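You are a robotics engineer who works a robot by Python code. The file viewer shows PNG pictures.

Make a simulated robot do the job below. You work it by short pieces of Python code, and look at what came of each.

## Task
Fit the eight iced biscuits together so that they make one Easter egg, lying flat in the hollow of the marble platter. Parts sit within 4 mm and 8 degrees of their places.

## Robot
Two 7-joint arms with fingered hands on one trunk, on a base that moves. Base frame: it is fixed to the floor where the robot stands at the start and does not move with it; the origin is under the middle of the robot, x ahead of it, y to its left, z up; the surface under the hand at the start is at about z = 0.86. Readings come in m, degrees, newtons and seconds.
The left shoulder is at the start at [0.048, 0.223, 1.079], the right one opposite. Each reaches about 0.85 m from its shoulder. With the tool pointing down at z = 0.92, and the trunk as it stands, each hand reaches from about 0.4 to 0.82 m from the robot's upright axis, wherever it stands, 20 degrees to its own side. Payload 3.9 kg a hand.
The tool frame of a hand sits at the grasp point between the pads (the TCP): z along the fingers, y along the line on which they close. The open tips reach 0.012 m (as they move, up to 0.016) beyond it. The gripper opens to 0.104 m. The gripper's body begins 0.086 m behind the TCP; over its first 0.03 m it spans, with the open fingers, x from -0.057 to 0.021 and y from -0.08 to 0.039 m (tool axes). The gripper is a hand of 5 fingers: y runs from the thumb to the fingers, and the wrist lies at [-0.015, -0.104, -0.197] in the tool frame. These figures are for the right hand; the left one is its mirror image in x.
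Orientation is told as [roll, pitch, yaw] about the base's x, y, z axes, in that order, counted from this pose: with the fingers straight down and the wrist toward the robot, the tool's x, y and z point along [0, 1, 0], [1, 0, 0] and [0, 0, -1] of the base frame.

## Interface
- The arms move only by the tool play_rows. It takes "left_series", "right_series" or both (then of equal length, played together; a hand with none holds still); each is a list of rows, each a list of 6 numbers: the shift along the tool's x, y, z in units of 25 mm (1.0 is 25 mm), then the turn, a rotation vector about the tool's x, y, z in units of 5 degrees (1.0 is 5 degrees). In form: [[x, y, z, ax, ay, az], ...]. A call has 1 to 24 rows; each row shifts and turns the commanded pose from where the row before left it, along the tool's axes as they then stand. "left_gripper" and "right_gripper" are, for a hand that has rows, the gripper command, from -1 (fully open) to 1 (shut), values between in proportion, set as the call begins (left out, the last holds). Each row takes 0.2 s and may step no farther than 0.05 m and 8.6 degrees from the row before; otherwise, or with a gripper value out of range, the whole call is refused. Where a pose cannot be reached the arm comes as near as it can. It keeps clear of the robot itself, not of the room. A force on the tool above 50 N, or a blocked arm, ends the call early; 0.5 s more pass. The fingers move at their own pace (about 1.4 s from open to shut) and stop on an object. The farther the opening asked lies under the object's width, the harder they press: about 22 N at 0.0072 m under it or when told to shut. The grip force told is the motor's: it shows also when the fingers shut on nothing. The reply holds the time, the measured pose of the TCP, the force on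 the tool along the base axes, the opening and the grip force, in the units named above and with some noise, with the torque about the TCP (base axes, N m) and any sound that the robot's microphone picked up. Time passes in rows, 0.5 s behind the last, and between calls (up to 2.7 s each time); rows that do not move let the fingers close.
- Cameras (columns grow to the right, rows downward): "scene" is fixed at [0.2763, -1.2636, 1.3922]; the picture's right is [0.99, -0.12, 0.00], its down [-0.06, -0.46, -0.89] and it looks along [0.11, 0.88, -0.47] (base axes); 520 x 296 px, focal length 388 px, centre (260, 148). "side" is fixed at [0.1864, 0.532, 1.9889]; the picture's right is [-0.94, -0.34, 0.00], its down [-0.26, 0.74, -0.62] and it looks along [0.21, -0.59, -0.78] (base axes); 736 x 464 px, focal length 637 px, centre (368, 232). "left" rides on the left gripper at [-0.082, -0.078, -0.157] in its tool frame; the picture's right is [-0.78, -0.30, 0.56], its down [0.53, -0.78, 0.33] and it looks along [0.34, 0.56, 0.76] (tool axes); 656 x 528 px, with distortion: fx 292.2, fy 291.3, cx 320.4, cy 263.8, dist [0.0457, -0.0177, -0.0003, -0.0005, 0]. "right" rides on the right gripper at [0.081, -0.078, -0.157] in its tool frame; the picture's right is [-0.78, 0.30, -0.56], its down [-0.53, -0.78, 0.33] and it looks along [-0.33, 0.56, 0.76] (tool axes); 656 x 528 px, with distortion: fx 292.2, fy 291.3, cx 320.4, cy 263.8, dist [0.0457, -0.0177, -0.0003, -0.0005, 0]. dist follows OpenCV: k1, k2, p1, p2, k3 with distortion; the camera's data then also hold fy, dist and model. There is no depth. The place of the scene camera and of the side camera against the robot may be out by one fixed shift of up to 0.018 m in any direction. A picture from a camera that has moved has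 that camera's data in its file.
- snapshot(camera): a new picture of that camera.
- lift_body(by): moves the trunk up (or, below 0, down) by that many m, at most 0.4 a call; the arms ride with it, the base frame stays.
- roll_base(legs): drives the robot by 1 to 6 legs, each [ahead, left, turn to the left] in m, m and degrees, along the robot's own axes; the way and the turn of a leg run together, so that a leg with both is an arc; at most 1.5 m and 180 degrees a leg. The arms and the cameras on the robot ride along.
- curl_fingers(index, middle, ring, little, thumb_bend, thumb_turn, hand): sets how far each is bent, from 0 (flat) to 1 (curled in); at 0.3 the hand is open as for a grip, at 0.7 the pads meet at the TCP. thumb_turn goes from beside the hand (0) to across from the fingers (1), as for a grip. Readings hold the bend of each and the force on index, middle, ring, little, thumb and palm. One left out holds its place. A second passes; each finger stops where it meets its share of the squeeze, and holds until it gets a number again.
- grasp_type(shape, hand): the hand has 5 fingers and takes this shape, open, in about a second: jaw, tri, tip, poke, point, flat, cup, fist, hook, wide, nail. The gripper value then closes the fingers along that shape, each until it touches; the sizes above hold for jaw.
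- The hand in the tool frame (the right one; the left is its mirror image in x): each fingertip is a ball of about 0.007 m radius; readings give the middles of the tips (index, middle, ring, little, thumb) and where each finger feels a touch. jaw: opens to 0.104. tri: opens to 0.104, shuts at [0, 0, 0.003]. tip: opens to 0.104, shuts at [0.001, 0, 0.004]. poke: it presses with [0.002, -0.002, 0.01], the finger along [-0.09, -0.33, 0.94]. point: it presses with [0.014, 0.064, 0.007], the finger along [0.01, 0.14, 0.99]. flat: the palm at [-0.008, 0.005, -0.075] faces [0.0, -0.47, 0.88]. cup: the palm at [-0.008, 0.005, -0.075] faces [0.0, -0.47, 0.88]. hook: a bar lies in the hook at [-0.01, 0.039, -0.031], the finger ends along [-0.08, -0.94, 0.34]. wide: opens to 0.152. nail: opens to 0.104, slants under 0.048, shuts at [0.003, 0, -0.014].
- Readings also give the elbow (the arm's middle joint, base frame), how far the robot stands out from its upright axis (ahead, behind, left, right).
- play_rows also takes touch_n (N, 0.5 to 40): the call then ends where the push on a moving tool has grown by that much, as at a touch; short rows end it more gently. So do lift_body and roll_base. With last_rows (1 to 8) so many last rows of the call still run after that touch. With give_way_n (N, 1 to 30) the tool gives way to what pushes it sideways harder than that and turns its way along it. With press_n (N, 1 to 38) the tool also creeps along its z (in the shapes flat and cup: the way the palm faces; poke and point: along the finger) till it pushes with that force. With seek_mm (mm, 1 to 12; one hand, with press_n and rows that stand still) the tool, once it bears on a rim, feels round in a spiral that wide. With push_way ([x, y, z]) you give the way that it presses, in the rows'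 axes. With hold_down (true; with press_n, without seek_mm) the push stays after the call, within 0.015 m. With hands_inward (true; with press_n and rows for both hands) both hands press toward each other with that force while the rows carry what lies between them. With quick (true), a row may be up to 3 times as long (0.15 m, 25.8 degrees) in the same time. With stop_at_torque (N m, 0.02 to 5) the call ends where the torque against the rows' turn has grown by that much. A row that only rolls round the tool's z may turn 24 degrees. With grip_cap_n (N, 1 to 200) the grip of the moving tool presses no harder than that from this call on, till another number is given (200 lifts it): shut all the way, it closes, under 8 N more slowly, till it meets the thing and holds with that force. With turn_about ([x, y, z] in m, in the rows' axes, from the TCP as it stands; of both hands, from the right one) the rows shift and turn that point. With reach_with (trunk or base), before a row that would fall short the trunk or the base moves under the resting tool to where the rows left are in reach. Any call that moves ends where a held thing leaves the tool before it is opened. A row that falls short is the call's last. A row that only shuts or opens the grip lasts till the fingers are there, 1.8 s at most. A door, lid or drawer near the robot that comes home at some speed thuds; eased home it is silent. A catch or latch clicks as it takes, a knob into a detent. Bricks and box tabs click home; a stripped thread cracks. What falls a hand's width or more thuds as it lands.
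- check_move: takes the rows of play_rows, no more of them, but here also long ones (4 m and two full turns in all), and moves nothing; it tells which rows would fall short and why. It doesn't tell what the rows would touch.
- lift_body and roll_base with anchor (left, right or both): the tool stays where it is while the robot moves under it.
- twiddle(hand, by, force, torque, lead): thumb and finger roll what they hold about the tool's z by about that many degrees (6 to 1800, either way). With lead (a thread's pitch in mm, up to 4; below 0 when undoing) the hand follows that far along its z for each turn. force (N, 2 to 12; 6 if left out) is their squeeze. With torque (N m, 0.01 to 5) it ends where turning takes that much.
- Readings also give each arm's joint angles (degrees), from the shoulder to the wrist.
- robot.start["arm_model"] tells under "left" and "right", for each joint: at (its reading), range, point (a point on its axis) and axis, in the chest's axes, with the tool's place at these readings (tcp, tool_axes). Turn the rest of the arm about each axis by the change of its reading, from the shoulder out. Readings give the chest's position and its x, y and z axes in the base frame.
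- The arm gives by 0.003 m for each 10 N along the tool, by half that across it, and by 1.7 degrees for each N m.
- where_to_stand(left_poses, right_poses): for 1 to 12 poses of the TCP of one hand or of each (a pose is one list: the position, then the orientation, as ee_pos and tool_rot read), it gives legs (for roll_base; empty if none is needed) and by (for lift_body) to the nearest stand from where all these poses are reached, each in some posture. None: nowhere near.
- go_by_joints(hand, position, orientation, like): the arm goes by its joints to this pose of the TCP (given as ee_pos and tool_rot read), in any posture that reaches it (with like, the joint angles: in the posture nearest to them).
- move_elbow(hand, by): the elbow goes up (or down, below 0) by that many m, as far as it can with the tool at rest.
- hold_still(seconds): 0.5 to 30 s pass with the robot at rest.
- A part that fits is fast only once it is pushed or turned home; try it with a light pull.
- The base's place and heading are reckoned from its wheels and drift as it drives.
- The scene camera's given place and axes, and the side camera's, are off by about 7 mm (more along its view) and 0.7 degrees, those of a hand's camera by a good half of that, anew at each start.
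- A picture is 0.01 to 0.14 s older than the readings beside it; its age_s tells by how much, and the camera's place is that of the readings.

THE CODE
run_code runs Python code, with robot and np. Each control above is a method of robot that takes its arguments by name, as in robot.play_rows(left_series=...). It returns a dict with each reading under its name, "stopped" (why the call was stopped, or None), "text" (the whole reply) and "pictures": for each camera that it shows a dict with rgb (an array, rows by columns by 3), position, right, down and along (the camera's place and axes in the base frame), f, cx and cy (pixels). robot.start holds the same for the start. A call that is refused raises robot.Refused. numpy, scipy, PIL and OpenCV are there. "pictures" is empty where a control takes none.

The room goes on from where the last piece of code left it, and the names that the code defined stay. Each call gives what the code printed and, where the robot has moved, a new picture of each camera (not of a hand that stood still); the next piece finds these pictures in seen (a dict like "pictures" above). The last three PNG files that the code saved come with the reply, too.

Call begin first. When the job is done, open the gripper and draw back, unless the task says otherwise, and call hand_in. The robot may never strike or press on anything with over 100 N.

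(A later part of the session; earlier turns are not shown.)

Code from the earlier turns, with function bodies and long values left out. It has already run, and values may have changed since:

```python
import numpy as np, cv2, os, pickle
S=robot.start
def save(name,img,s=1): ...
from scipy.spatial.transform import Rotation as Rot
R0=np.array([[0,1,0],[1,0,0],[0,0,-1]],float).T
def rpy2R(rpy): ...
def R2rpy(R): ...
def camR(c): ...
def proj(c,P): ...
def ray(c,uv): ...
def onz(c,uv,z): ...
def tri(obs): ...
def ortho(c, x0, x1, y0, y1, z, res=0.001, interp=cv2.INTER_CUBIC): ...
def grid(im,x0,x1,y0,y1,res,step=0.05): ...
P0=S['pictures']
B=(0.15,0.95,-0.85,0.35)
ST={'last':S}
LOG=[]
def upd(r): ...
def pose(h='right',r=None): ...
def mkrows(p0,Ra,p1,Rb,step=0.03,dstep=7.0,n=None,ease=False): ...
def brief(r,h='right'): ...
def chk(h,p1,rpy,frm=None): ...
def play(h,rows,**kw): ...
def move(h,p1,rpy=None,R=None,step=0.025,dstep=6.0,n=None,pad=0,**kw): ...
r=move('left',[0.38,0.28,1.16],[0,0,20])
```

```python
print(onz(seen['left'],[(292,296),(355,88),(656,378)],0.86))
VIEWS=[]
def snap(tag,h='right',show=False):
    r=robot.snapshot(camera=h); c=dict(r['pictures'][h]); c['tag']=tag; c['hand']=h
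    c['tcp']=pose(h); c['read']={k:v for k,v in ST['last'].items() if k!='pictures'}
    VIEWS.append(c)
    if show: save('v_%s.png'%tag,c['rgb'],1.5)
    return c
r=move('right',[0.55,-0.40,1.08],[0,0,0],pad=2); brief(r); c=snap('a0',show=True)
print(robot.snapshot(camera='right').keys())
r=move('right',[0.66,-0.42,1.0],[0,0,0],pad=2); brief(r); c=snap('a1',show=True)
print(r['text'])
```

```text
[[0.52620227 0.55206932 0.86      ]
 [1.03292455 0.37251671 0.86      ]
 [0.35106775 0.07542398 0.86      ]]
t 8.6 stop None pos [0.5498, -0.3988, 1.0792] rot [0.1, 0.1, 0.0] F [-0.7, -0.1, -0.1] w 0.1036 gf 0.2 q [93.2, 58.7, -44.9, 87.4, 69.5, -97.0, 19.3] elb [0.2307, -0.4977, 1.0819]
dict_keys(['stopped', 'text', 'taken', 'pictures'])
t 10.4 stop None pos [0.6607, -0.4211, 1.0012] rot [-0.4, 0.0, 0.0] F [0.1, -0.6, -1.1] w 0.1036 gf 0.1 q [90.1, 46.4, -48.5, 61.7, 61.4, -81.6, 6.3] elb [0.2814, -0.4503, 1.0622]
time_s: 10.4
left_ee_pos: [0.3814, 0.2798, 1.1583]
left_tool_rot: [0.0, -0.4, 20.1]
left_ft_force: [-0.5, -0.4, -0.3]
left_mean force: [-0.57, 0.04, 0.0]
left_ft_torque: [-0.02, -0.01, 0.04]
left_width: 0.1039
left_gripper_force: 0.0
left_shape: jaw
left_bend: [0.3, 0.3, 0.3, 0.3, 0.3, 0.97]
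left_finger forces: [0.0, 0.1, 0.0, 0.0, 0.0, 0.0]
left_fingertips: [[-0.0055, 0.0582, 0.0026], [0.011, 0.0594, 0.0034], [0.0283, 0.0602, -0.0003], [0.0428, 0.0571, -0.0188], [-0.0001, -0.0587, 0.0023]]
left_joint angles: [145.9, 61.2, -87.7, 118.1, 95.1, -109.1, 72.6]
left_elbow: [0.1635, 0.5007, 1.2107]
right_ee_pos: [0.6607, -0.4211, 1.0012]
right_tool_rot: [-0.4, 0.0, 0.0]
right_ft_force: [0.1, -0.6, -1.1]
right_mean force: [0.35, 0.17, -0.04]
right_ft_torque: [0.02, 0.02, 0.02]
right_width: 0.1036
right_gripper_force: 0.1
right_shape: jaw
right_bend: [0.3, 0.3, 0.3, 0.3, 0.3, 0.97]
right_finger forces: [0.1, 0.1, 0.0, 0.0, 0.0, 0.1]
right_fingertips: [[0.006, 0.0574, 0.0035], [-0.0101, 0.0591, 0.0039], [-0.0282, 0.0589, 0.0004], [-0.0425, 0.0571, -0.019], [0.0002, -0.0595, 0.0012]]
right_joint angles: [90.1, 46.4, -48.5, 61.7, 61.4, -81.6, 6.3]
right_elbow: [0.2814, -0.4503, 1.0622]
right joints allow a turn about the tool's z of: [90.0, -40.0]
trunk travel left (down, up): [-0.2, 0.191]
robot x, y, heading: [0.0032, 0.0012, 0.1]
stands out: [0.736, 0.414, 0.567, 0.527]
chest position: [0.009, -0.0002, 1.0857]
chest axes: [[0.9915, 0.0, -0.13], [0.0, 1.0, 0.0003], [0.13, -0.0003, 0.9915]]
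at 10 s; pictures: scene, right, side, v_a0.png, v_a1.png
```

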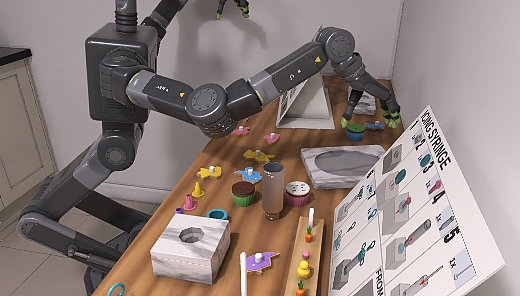

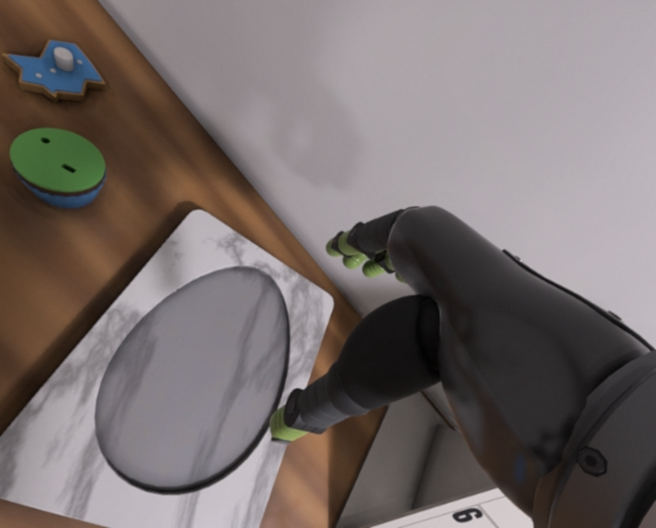

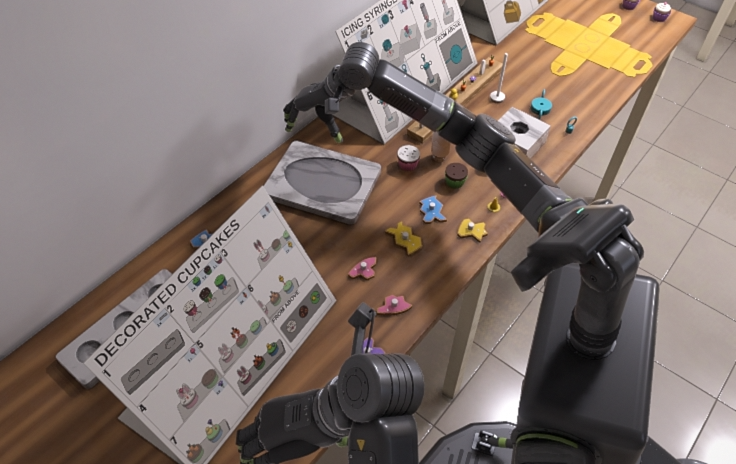

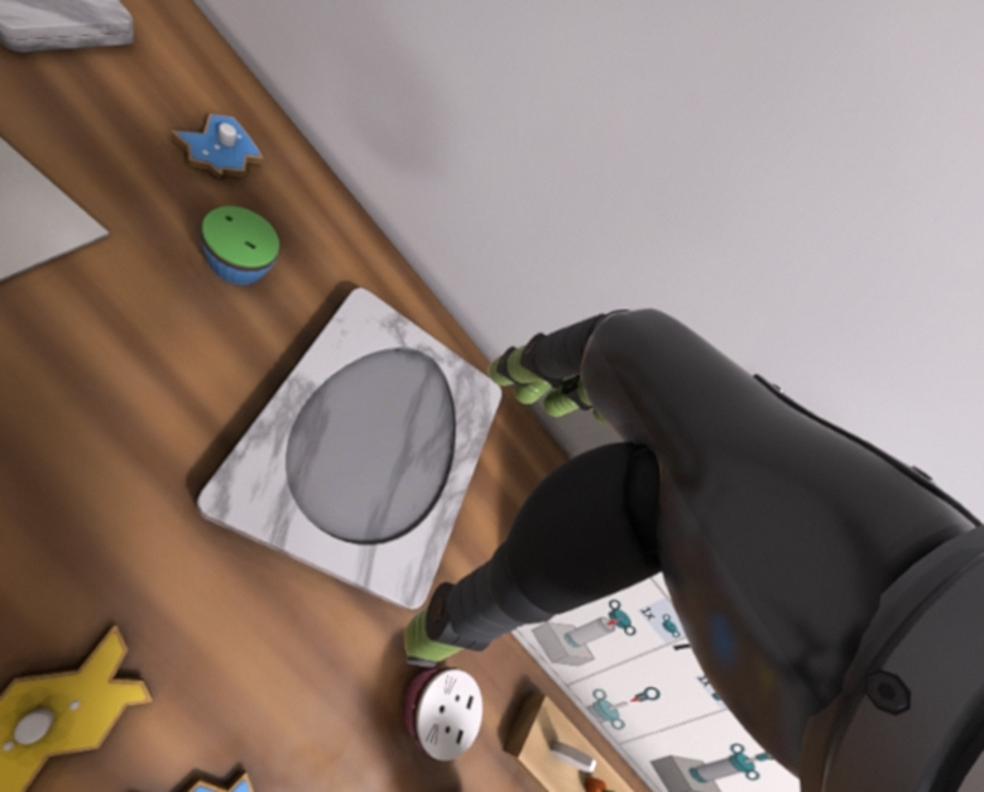

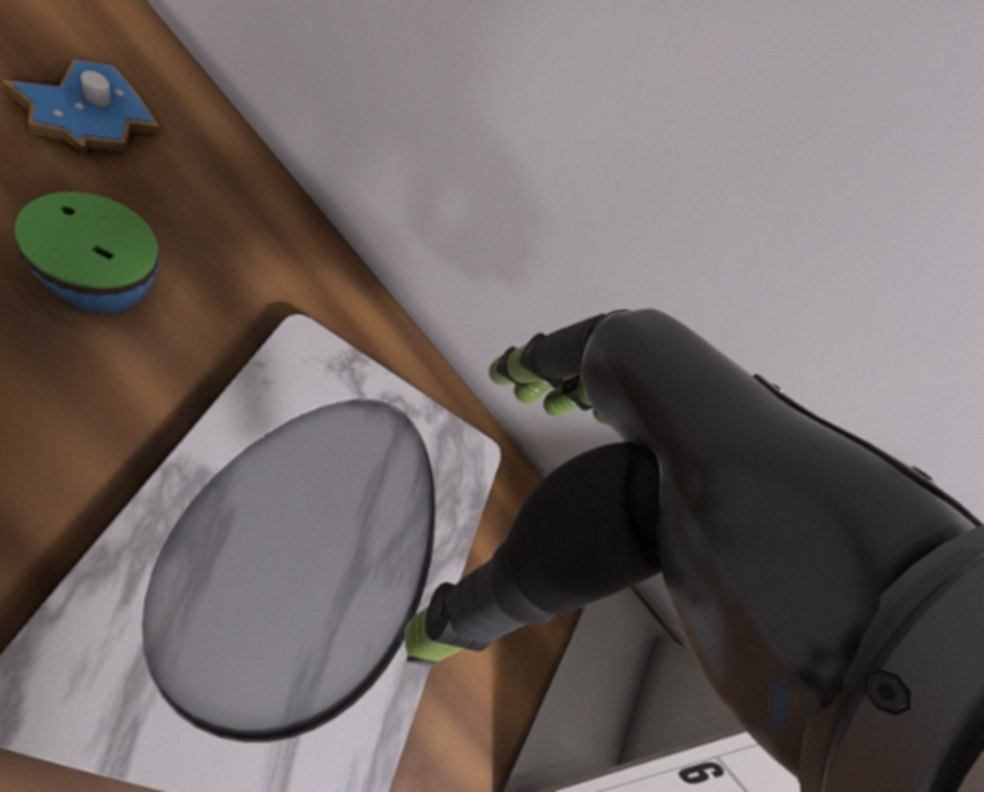

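```python
AM=S['arm_model']
def fk(h,q,chest=None):
    m=AM[h]; Rr=np.eye(3); t=np.zeros(3); pts=[]; axs=[]
    for i in range(7):
        a=np.array(m['axis'][i]); a=a/np.linalg.norm(a); p=np.array(m['point'][i])
        pts.append(Rr@p+t); axs.append(Rr@a)
        Ri=Rot.from_rotvec(a*np.radians(q[i]-m['at'][i])).as_matrix()
        t=Rr@(p-Ri@p)+t; Rr=Rr@Ri
    p=Rr@np.array(m['tcp'])+t; Rt=Rr@np.array(m['tool_axes']).T
    if chest is None: chest=getchest()
    cp,cR=chest
    return cR@p+cp, cR@Rt, np.array(pts)@cR.T+cp, np.array(axs)@cR.T
def getchest(r=None):
    r=r or ST['last']; return np.array(r['chest position']), np.array(r['chest axes']).T
p,Rt,pts,axs=fk('right',ST['last']['right_joint angles']); print(p,R2rpy(Rt),pts.round(3))
r=move('right',[0.55,-0.40,1.02],[0,0,0]); brief(r)
r=upd(robot.lift_body(by=0.12)); print(r['text'])
```

```text
[ 0.65850562 -0.41811724  1.00504685] [-0.45410741 -0.1398773   0.00247218] [[ 0.047 -0.151  1.081]
 [ 0.047 -0.221  1.082]
 [ 0.114 -0.292  1.073]
 [ 0.284 -0.448  1.065]
 [ 0.374 -0.455  1.104]
 [ 0.554 -0.432  1.202]
 [ 0.587 -0.432  1.158]]
t 12.0 stop None pos [0.5503, -0.3987, 1.0209] rot [0.0, -0.2, 0.0] F [0.3, 1.0, -0.4] w 0.1036 gf 0.1 q [84.0, 63.3, -45.0, 93.7, 69.5, -88.8, 22.0] elb [0.2068, -0.5085, 1.0539]
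time_s: 14.1
left_ee_pos: [0.3813, 0.2801, 1.2779]
left_tool_rot: [0.0, -0.2, 20.1]
left_ft_force: [-0.2, 0.0, -0.3]
left_ft_torque: [-0.02, 0.02, 0.03]
left_width: 0.1039
left_gripper_force: 0.1
left_shape: jaw
left_bend: [0.3, 0.3, 0.3, 0.3, 0.3, 0.97]
left_finger forces: [0.1, 0.0, 0.0, 0.1, 0.0, 0.0]
left_fingertips: [[-0.0055, 0.0582, 0.0026], [0.011, 0.0594, 0.0034], [0.0283, 0.0602, -0.0003], [0.0428, 0.0571, -0.0188], [-0.0001, -0.0587, 0.0023]]
left_joint angles: [121.2, 57.6, -69.8, 114.0, 86.3, -115.2, 70.0]
left_elbow: [0.1775, 0.4902, 1.3069]
right_ee_pos: [0.55, -0.399, 1.1396]
right_tool_rot: [0.2, 0.0, 0.0]
right_ft_force: [-0.3, -0.1, -0.6]
right_ft_torque: [0.0, -0.02, 0.01]
right_width: 0.1036
right_gripper_force: 0.0
right_shape: jaw
right_bend: [0.3, 0.3, 0.3, 0.3, 0.3, 0.97]
right_finger forces: [0.0, 0.0, 0.1, 0.1, 0.0, 0.0]
right_fingertips: [[0.006, 0.0574, 0.0035], [-0.0101, 0.0591, 0.0039], [-0.0282, 0.0589, 0.0004], [-0.0425, 0.0571, -0.019], [0.0002, -0.0595, 0.0012]]
right_joint angles: [70.9, 52.5, -31.0, 86.1, 58.8, -94.8, 15.2]
right_elbow: [0.2181, -0.4781, 1.1481]
trunk travel left (down, up): [-0.32, 0.071]
robot x, y, heading: [0.0032, 0.0012, 0.1]
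stands out: [0.626, 0.356, 0.563, 0.552]
chest position: [-0.0228, -0.0013, 1.2047]
chest axes: [[0.9998, 0.0, -0.0217], [0.0, 1.0, 0.0003], [0.0217, -0.0003, 0.9998]]
at 14 s; pictures: scene, right, left, side
```

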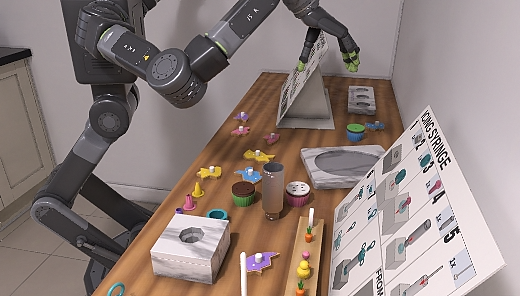

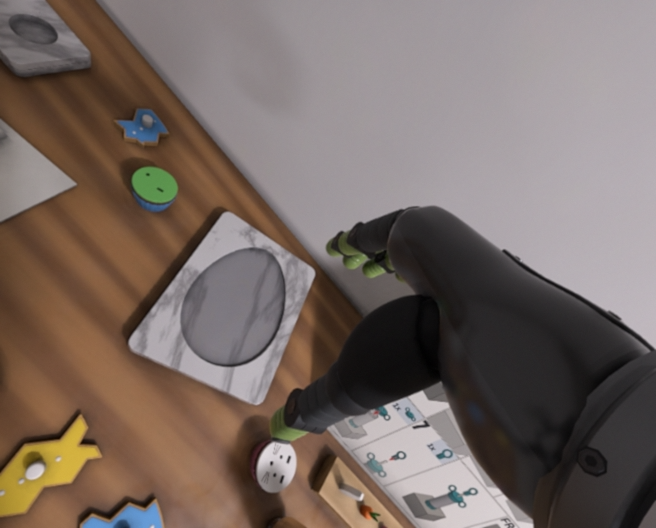

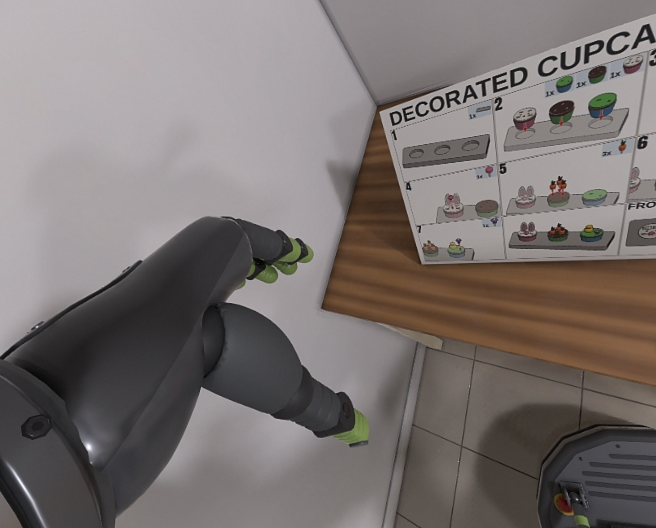

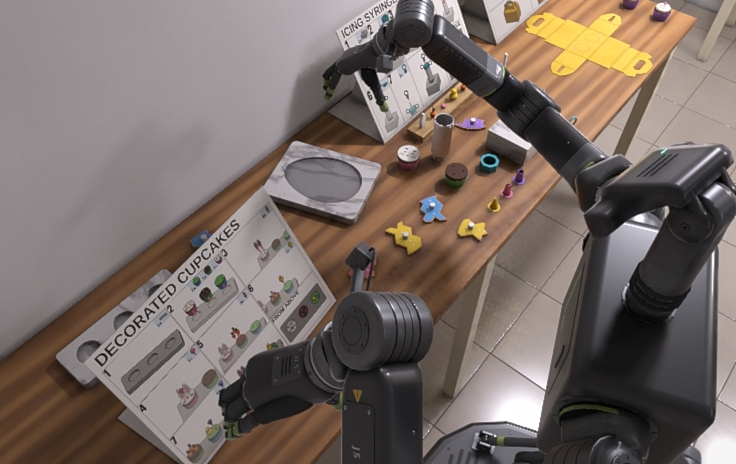

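```python
def go(h,p1,rpy=None,check=True,**kw):
    if check:
        t=chk(h,p1,rpy if rpy is not None else R2rpy(pose(h)[1]))['text']
        if not t.startswith('every row is in reach'):
            print('NOT IN REACH',p1,rpy,t); return None
    r=move(h,p1,rpy,**kw); brief(r,h); return r
snap('a2')
for tag,p,yaw in [('b0',[0.52,-0.36,0.98],0),('b1',[0.42,-0.355,0.95],0),('b2',[0.39,-0.45,0.95],0),('b3',[0.30,-0.43,0.95],0)]:
    r=go('right',p,[0,0,yaw],pad=2)
    if r is None or r['stopped']: break
    snap(tag,show=True)
```

```text
t 16.8 stop None pos [0.5209, -0.3602, 0.9793] rot [0.2, -0.1, 0.0] F [0.5, -0.8, 0.6] w 0.1036 gf 0.0 q [44.0, 57.6, -30.5, 101.9, 52.7, -77.0, 26.9] elb [0.1545, -0.495, 1.0786]
t 18.5 stop None pos [0.4188, -0.3566, 0.953] rot [-0.4, -0.2, 0.0] F [-0.9, -0.4, 0.2] w 0.1036 gf 0.0 q [21.7, 75.9, -23.9, 123.1, 53.1, -66.1, 42.0] elb [0.0625, -0.5376, 1.1295]
t 20.1 stop None pos [0.3891, -0.45, 0.9486] rot [0.1, 0.3, 0.0] F [0.5, 0.9, -0.3] w 0.1036 gf 0.1 q [10.6, 103.5, -30.9, 116.4, 69.9, -32.5, 37.0] elb [0.0211, -0.5431, 1.2696]
t 21.6 stop None pos [0.3006, -0.4281, 0.9492] rot [0.2, -0.3, 0.1] F [-0.1, -0.7, 0.4] w 0.1036 gf 0.1 q [25.4, 117.4, -56.6, 132.8, 49.8, -22.2, 57.8] elb [-0.029, -0.5219, 1.3321]
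at 22 s; pictures: scene, right, side, v_b1.png, v_b2.png, v_b3.png
```

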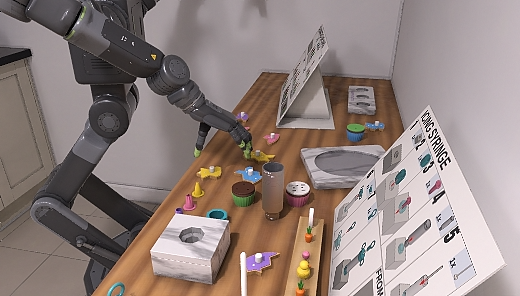

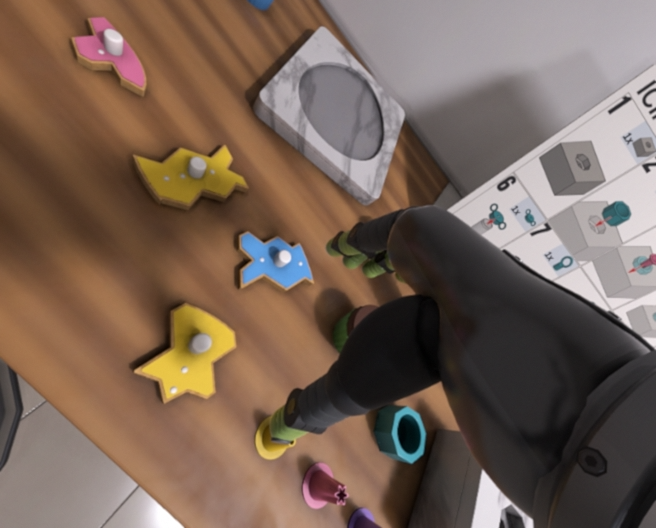

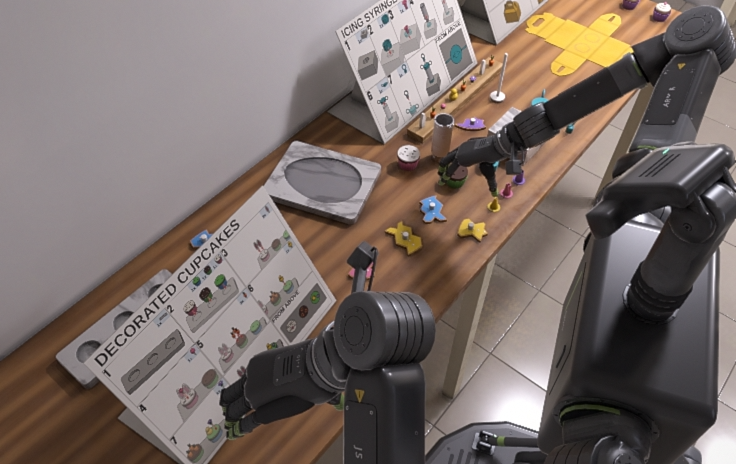

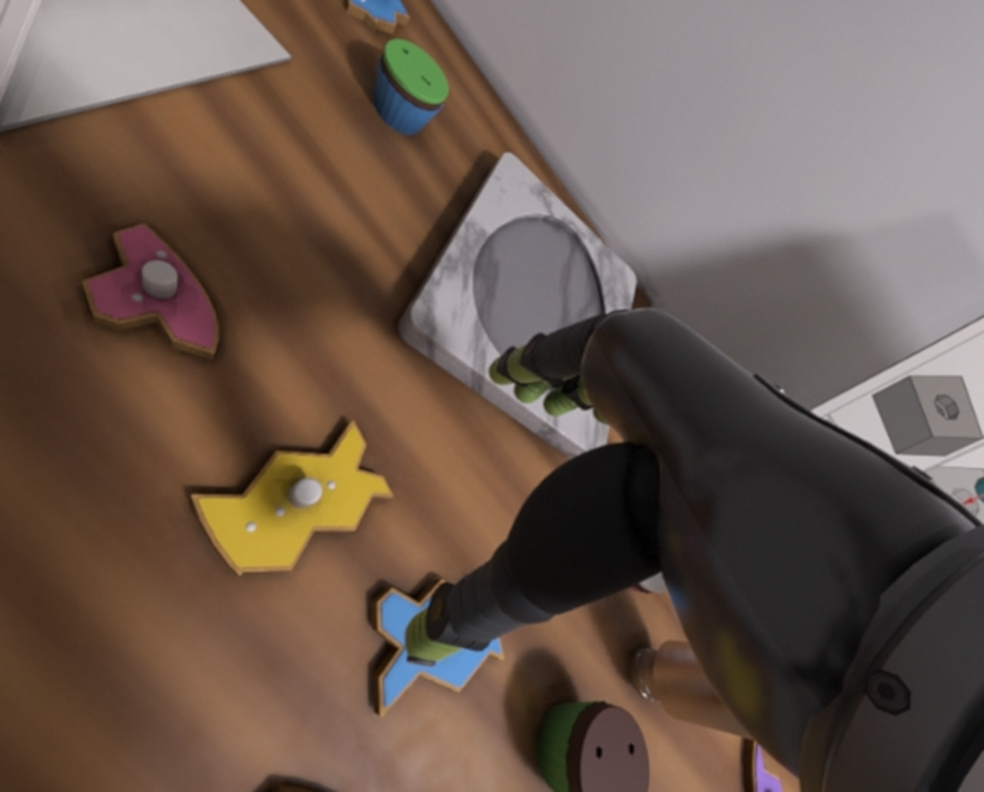

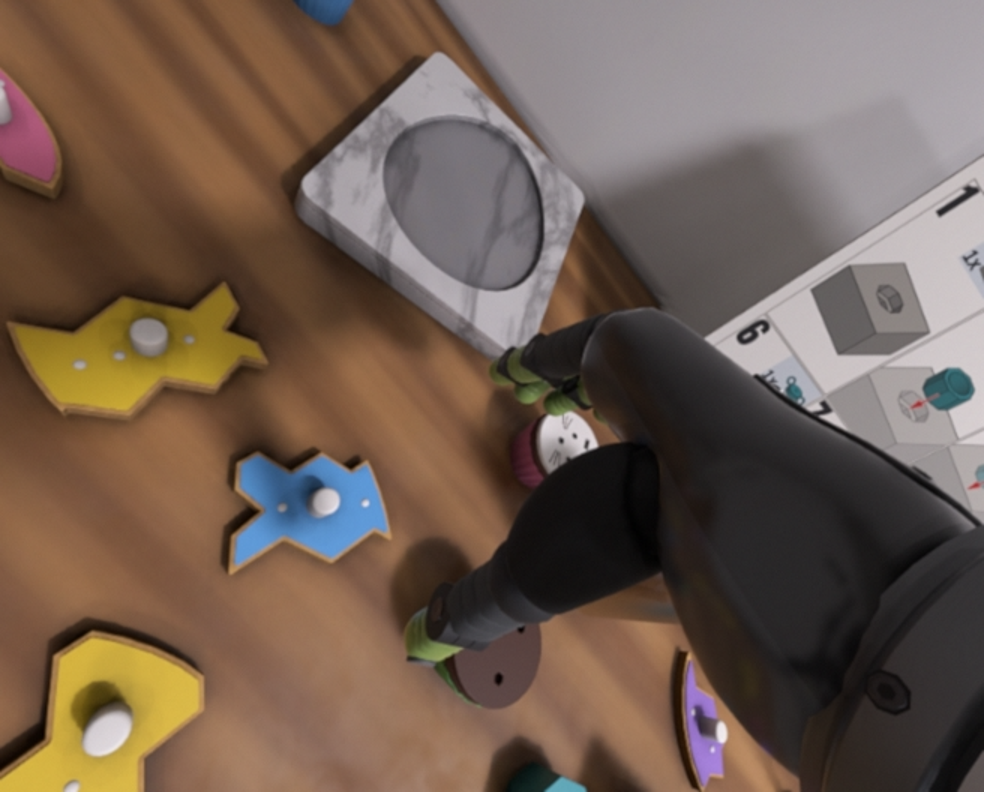

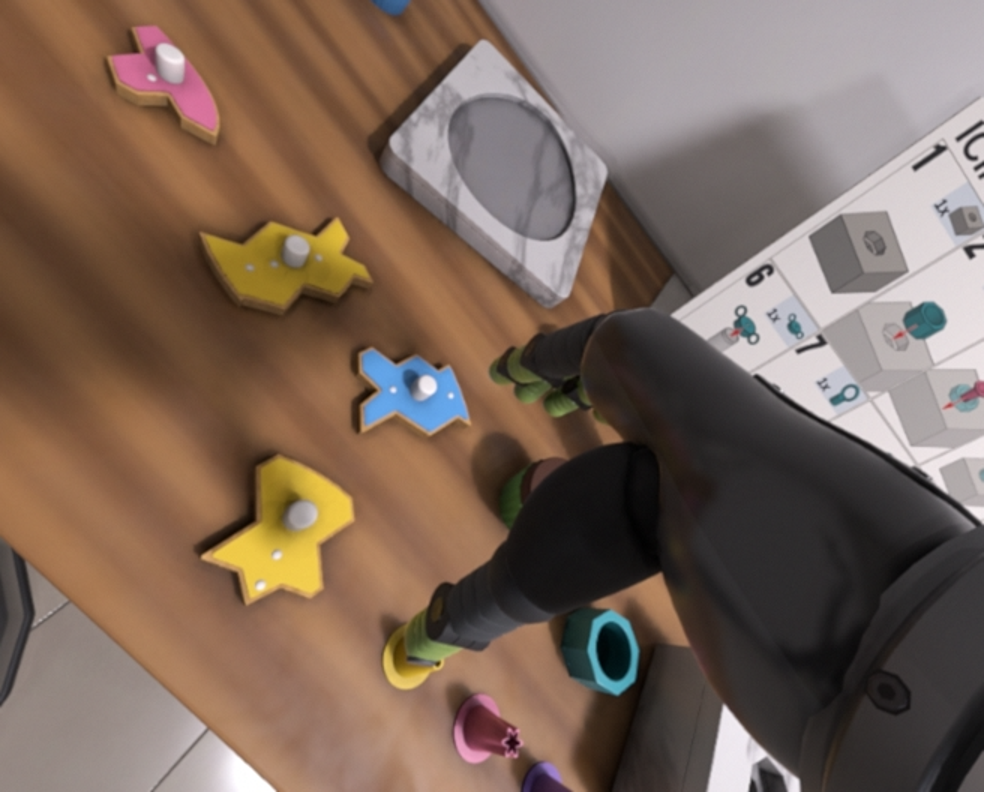

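```python
for tag,p,yaw in [('b4',[0.36,-0.38,0.96],0),('b5',[0.47,-0.25,0.95],0),('b6',[0.41,-0.18,0.95],10),('b7',[0.40,-0.05,0.95],20)]:
    r=go('right',p,[0,0,yaw],pad=2)
    if r is None or r['stopped']: break
    snap(tag,show=True)
```

```text
t 23.0 stop None pos [0.3603, -0.38, 0.9595] rot [0.1, -0.3, 0.1] F [-0.5, -0.4, -0.4] w 0.1036 gf 0.0 q [20.5, 101.4, -36.2, 131.0, 56.2, -43.4, 53.8] elb [0.015, -0.5459, 1.2594]
t 25.7 stop None pos [0.4699, -0.2516, 0.9495] rot [0.0, 0.3, 0.0] F [0.2, 0.2, -0.9] w 0.1036 gf 0.1 q [41.1, 51.3, -38.0, 118.5, 40.6, -85.0, 45.5] elb [0.1666, -0.473, 1.0482]
t 27.0 stop None pos [0.41, -0.1801, 0.9491] rot [0.0, 0.0, 9.8] F [-0.2, -0.4, 0.0] w 0.1036 gf 0.0 q [39.6, 47.7, -42.0, 130.9, 38.1, -90.1, 48.1] elb [0.1698, -0.4564, 1.0337]
t 28.9 stop None pos [0.4013, -0.0499, 0.9503] rot [0.1, 0.2, 19.9] F [0.3, 0.1, -0.1] w 0.1036 gf 0.1 q [46.9, 26.9, -53.5, 126.1, 31.1, -97.8, 48.2] elb [0.2401, -0.3588, 1.0033]
at 29 s; pictures: scene, right, side, v_b5.png, v_b6.png, v_b7.png
```

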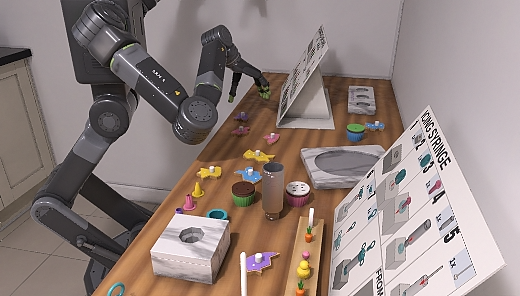

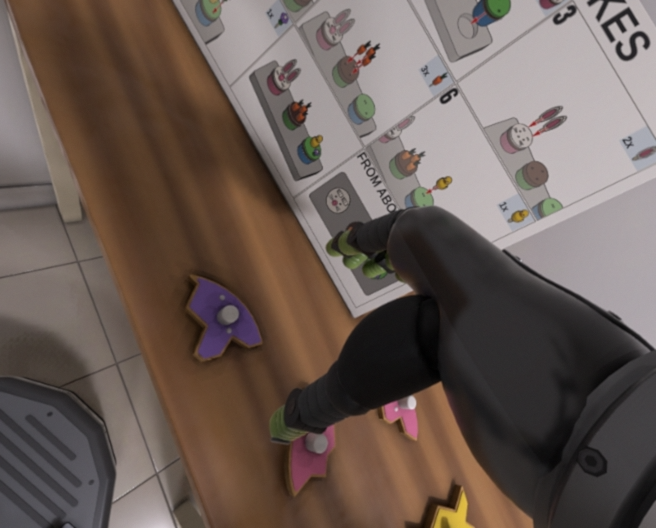

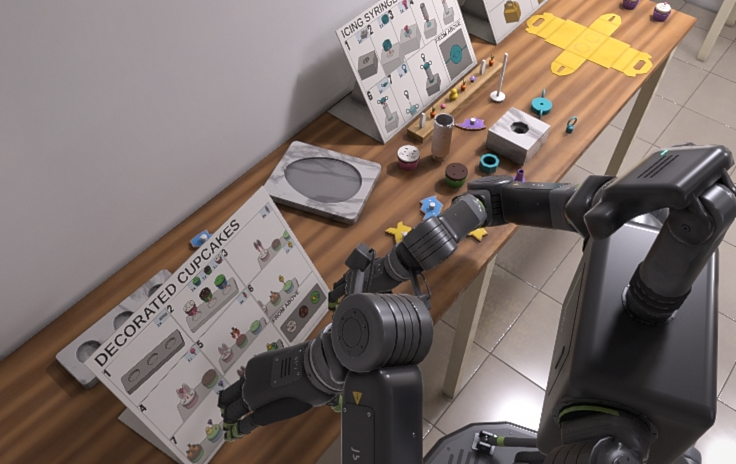

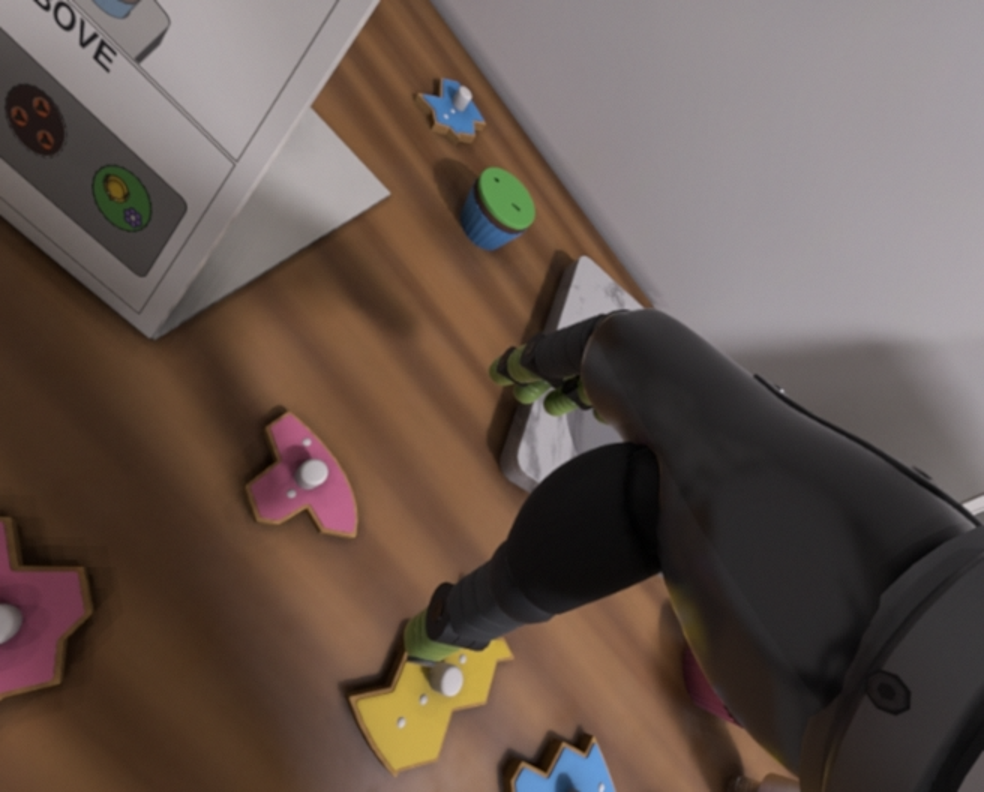

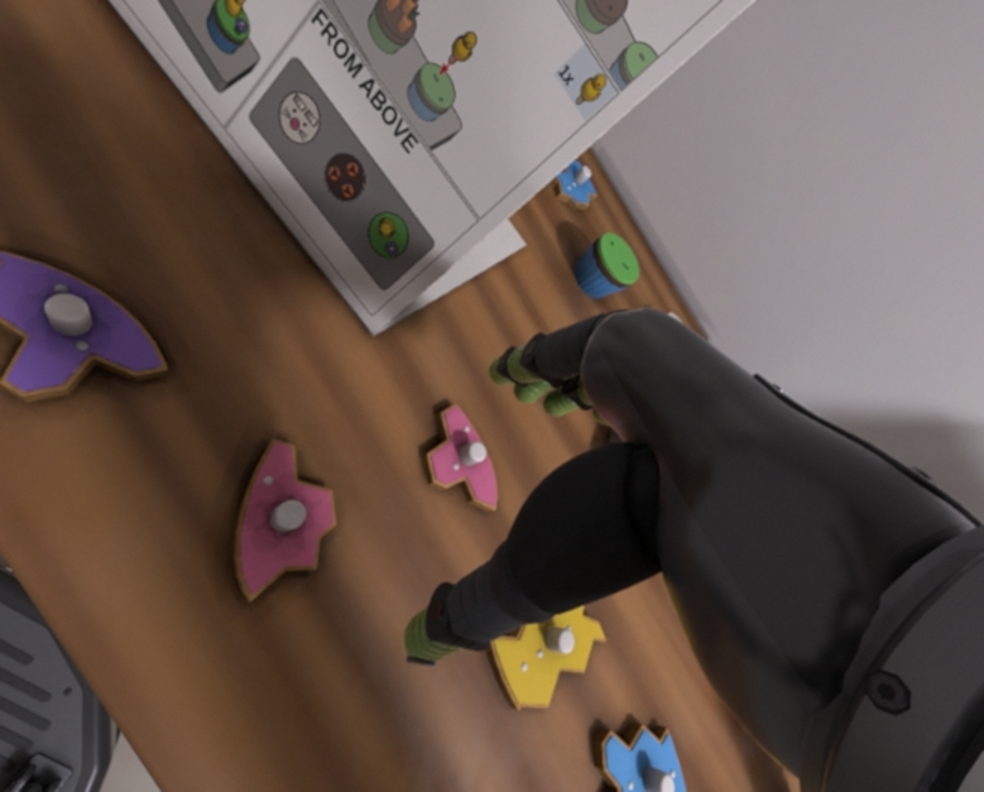

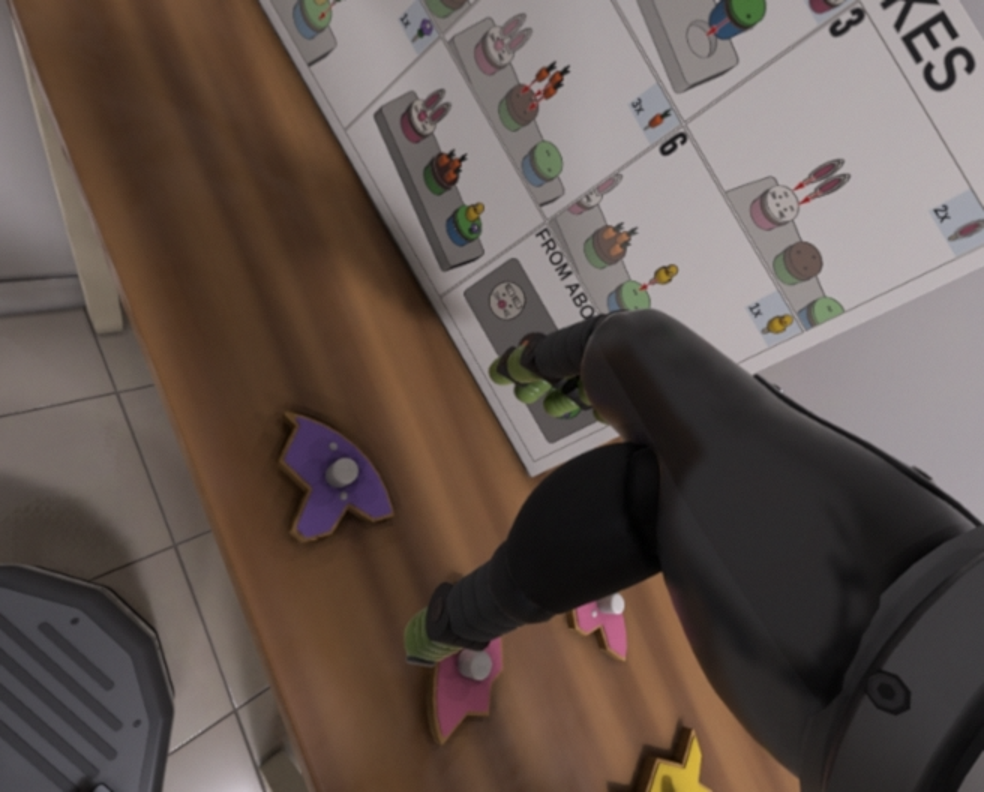

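```python
print(tri([(seen['side'],(505,54)),(seen['scene'],(243,253))]))
for tag,p,rp in [('c0',[0.42,-0.20,1.0],[0,0,30]),('c1',[0.46,-0.33,1.0],[0,0,45]),('c2',[0.44,-0.40,1.02],[0,0,-10]),('c3',[0.42,-0.42,1.04],[0,0,-45]),('c4',[0.37,-0.66,1.08],[0,0,-35]),('c5',[0.35,-0.78,1.04],[0,0,-35])]:
    r=go('right',p,rp,pad=2)
    if r is None or r['stopped']: break
    snap(tag,show=True)
```

```text
(array([ 0.30993507, -0.85616682,  1.01449457]), [array([2.4, 0.7]), array([ 4.3, -0.8])])
t 30.9 stop None pos [0.42, -0.1996, 1.001] rot [-0.1, -0.1, 29.8] F [-0.3, -0.4, -0.3] w 0.1036 gf 0.0 q [44.7, 53.7, -34.6, 125.9, 60.8, -82.5, 23.5] elb [0.1696, -0.4805, 1.0688]
t 33.1 stop None pos [0.4608, -0.3294, 0.9998] rot [0.1, 0.1, 45.0] F [0.5, -0.4, 0.6] w 0.1036 gf 0.1 q [41.6, 63.9, -26.6, 102.5, 86.4, -75.2, -20.3] elb [0.1273, -0.5145, 1.0992]
t 35.7 stop None pos [0.4398, -0.4001, 1.0189] rot [-0.3, -0.1, -9.9] F [0.2, 0.1, 0.4] w 0.1036 gf 0.1 q [33.8, 76.4, -23.0, 117.5, 59.3, -76.8, 42.5] elb [0.0773, -0.542, 1.1442]
t 37.3 stop None pos [0.4197, -0.4192, 1.0404] rot [0.3, 0.1, -45.0] F [-0.8, -0.1, -0.3] w 0.1036 gf 0.1 q [42.1, 69.1, -25.3, 120.6, 46.4, -105.5, 73.2] elb [0.1101, -0.5264, 1.1221]
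t 40.7 stop None pos [0.3712, -0.6623, 1.0819] rot [-0.1, 0.0, -34.8] F [0.5, -0.5, -1.0] w 0.1036 gf 0.1 q [35.5, 106.6, -36.5, 89.8, 85.8, -56.0, 30.4] elb [-0.0185, -0.5396, 1.2793]
t 42.5 stop None pos [0.3496, -0.7797, 1.04] rot [-0.1, 0.0, -34.8] F [0.2, 0.4, 1.0] w 0.1036 gf 0.1 q [37.7, 96.7, -39.0, 61.4, 94.1, -53.6, 2.6] elb [0.0142, -0.5492, 1.2294]
at 43 s; pictures: scene, right, side, v_c3.png, v_c4.png, v_c5.png
```

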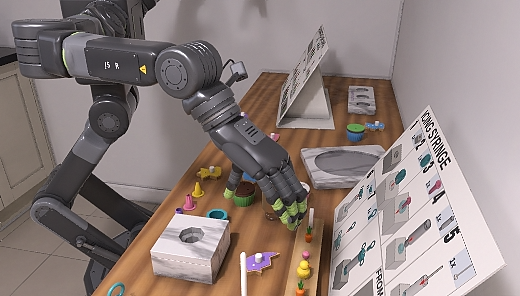

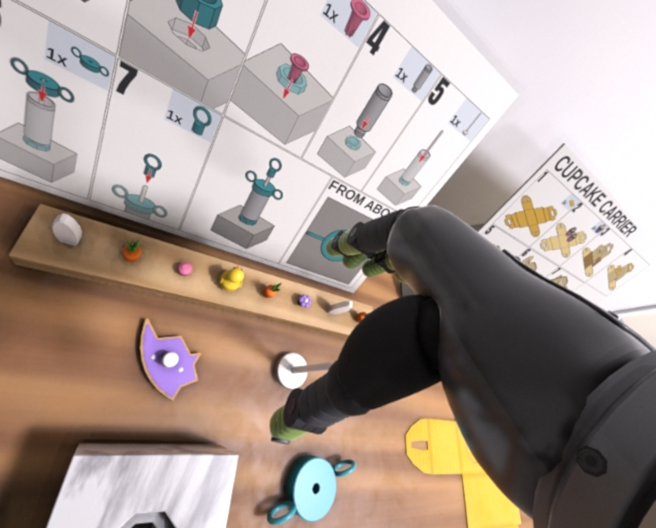

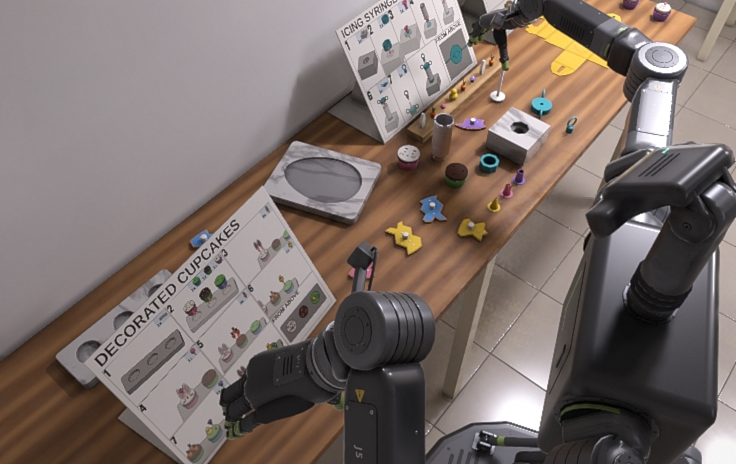

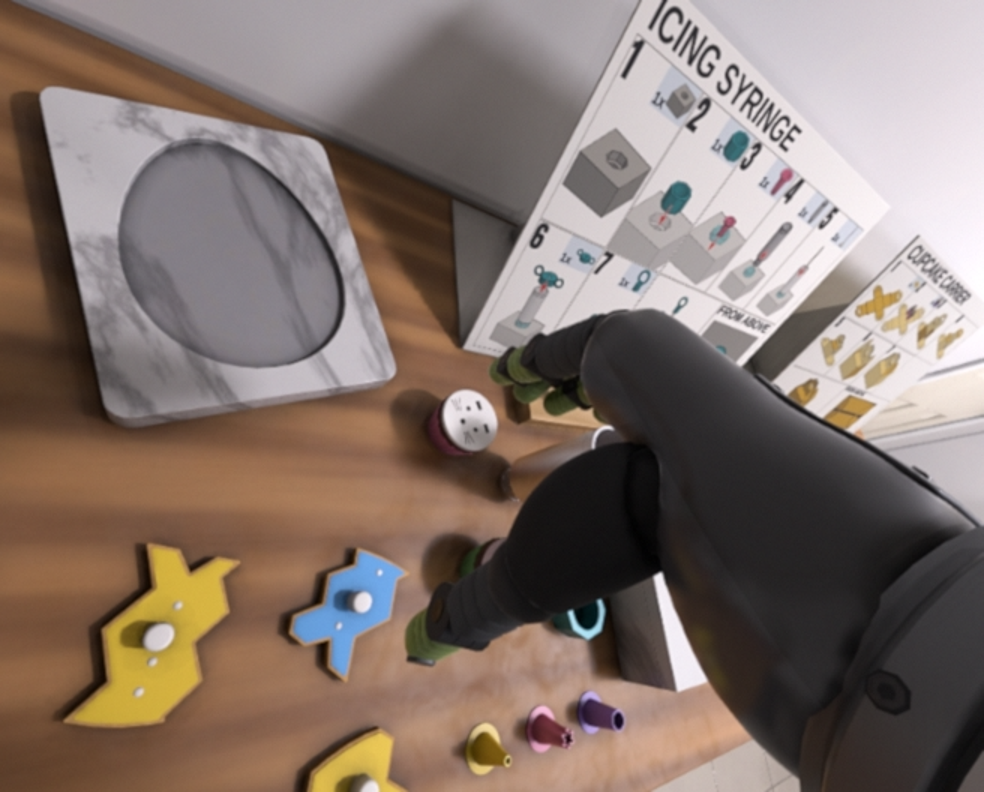

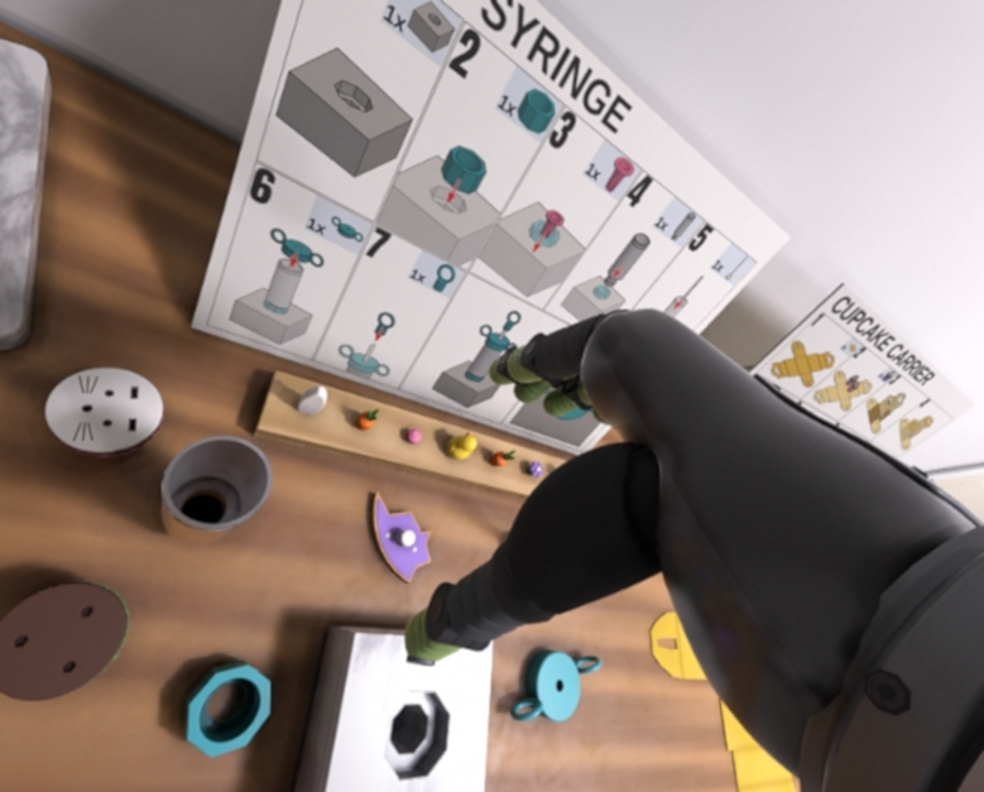

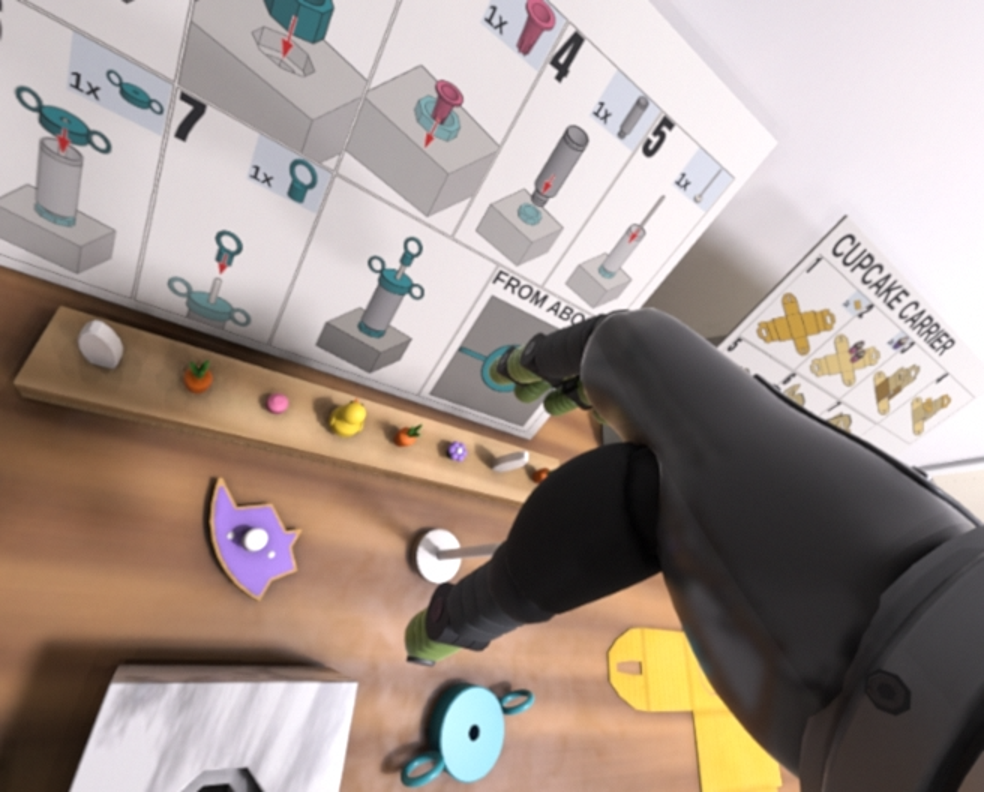

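```python
for tag,p,rp in [('d0',[0.35,-0.76,1.09],[0,0,-35]),('d1',[0.45,-0.45,1.08],[0,0,-10]),('d2',[0.64,-0.36,1.0],[0,0,0]),('d3',[0.68,-0.30,0.98],[0,0,10]),('d4',[0.66,-0.42,0.96],[0,0,-10])]:
    r=go('right',p,rp,pad=2)
    if r is None or r['stopped']: break
    snap(tag,show=True)
pickle.dump(VIEWS,open('views.pkl','wb'))
```

```text
t 43.7 stop None pos [0.3512, -0.7587, 1.0888] rot [-0.1, -0.1, -35.3] F [-0.9, -0.2, -0.1] w 0.1036 gf 0.0 q [38.4, 99.4, -33.0, 66.5, 90.3, -60.4, 7.6] elb [0.001, -0.5478, 1.2463]
t 47.4 stop None pos [0.4485, -0.449, 1.0816] rot [0.1, -0.1, -9.9] F [-0.7, 0.4, 0.3] w 0.1036 gf 0.0 q [44.0, 78.0, -21.9, 108.1, 68.0, -81.6, 31.5] elb [0.0815, -0.5417, 1.1624]
t 50.7 stop None pos [0.6395, -0.3595, 0.9995] rot [0.1, 0.1, -0.1] F [-0.3, 0.4, 0.3] w 0.1036 gf 0.1 q [63.5, 40.1, -37.4, 69.8, 48.4, -75.4, 13.0] elb [0.2515, -0.4261, 1.0967]
t 52.0 stop None pos [0.6782, -0.3001, 0.9806] rot [0.3, 0.2, 10.4] F [0.4, 1.3, 0.0] w 0.1036 gf 0.2 q [67.7, 30.2, -39.5, 56.6, 50.4, -70.2, 0.7] elb [0.2879, -0.3763, 1.1019]
t 53.6 stop None pos [0.661, -0.4216, 0.9597] rot [-0.1, 0.0, -10.1] F [0.2, -0.7, 0.9] w 0.1036 gf 0.1 q [63.9, 38.7, -38.0, 56.4, 44.1, -67.7, 14.2] elb [0.2548, -0.4177, 1.0982]
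at 54 s; pictures: scene, right, side, v_d2.png, v_d3.png, v_d4.png
```

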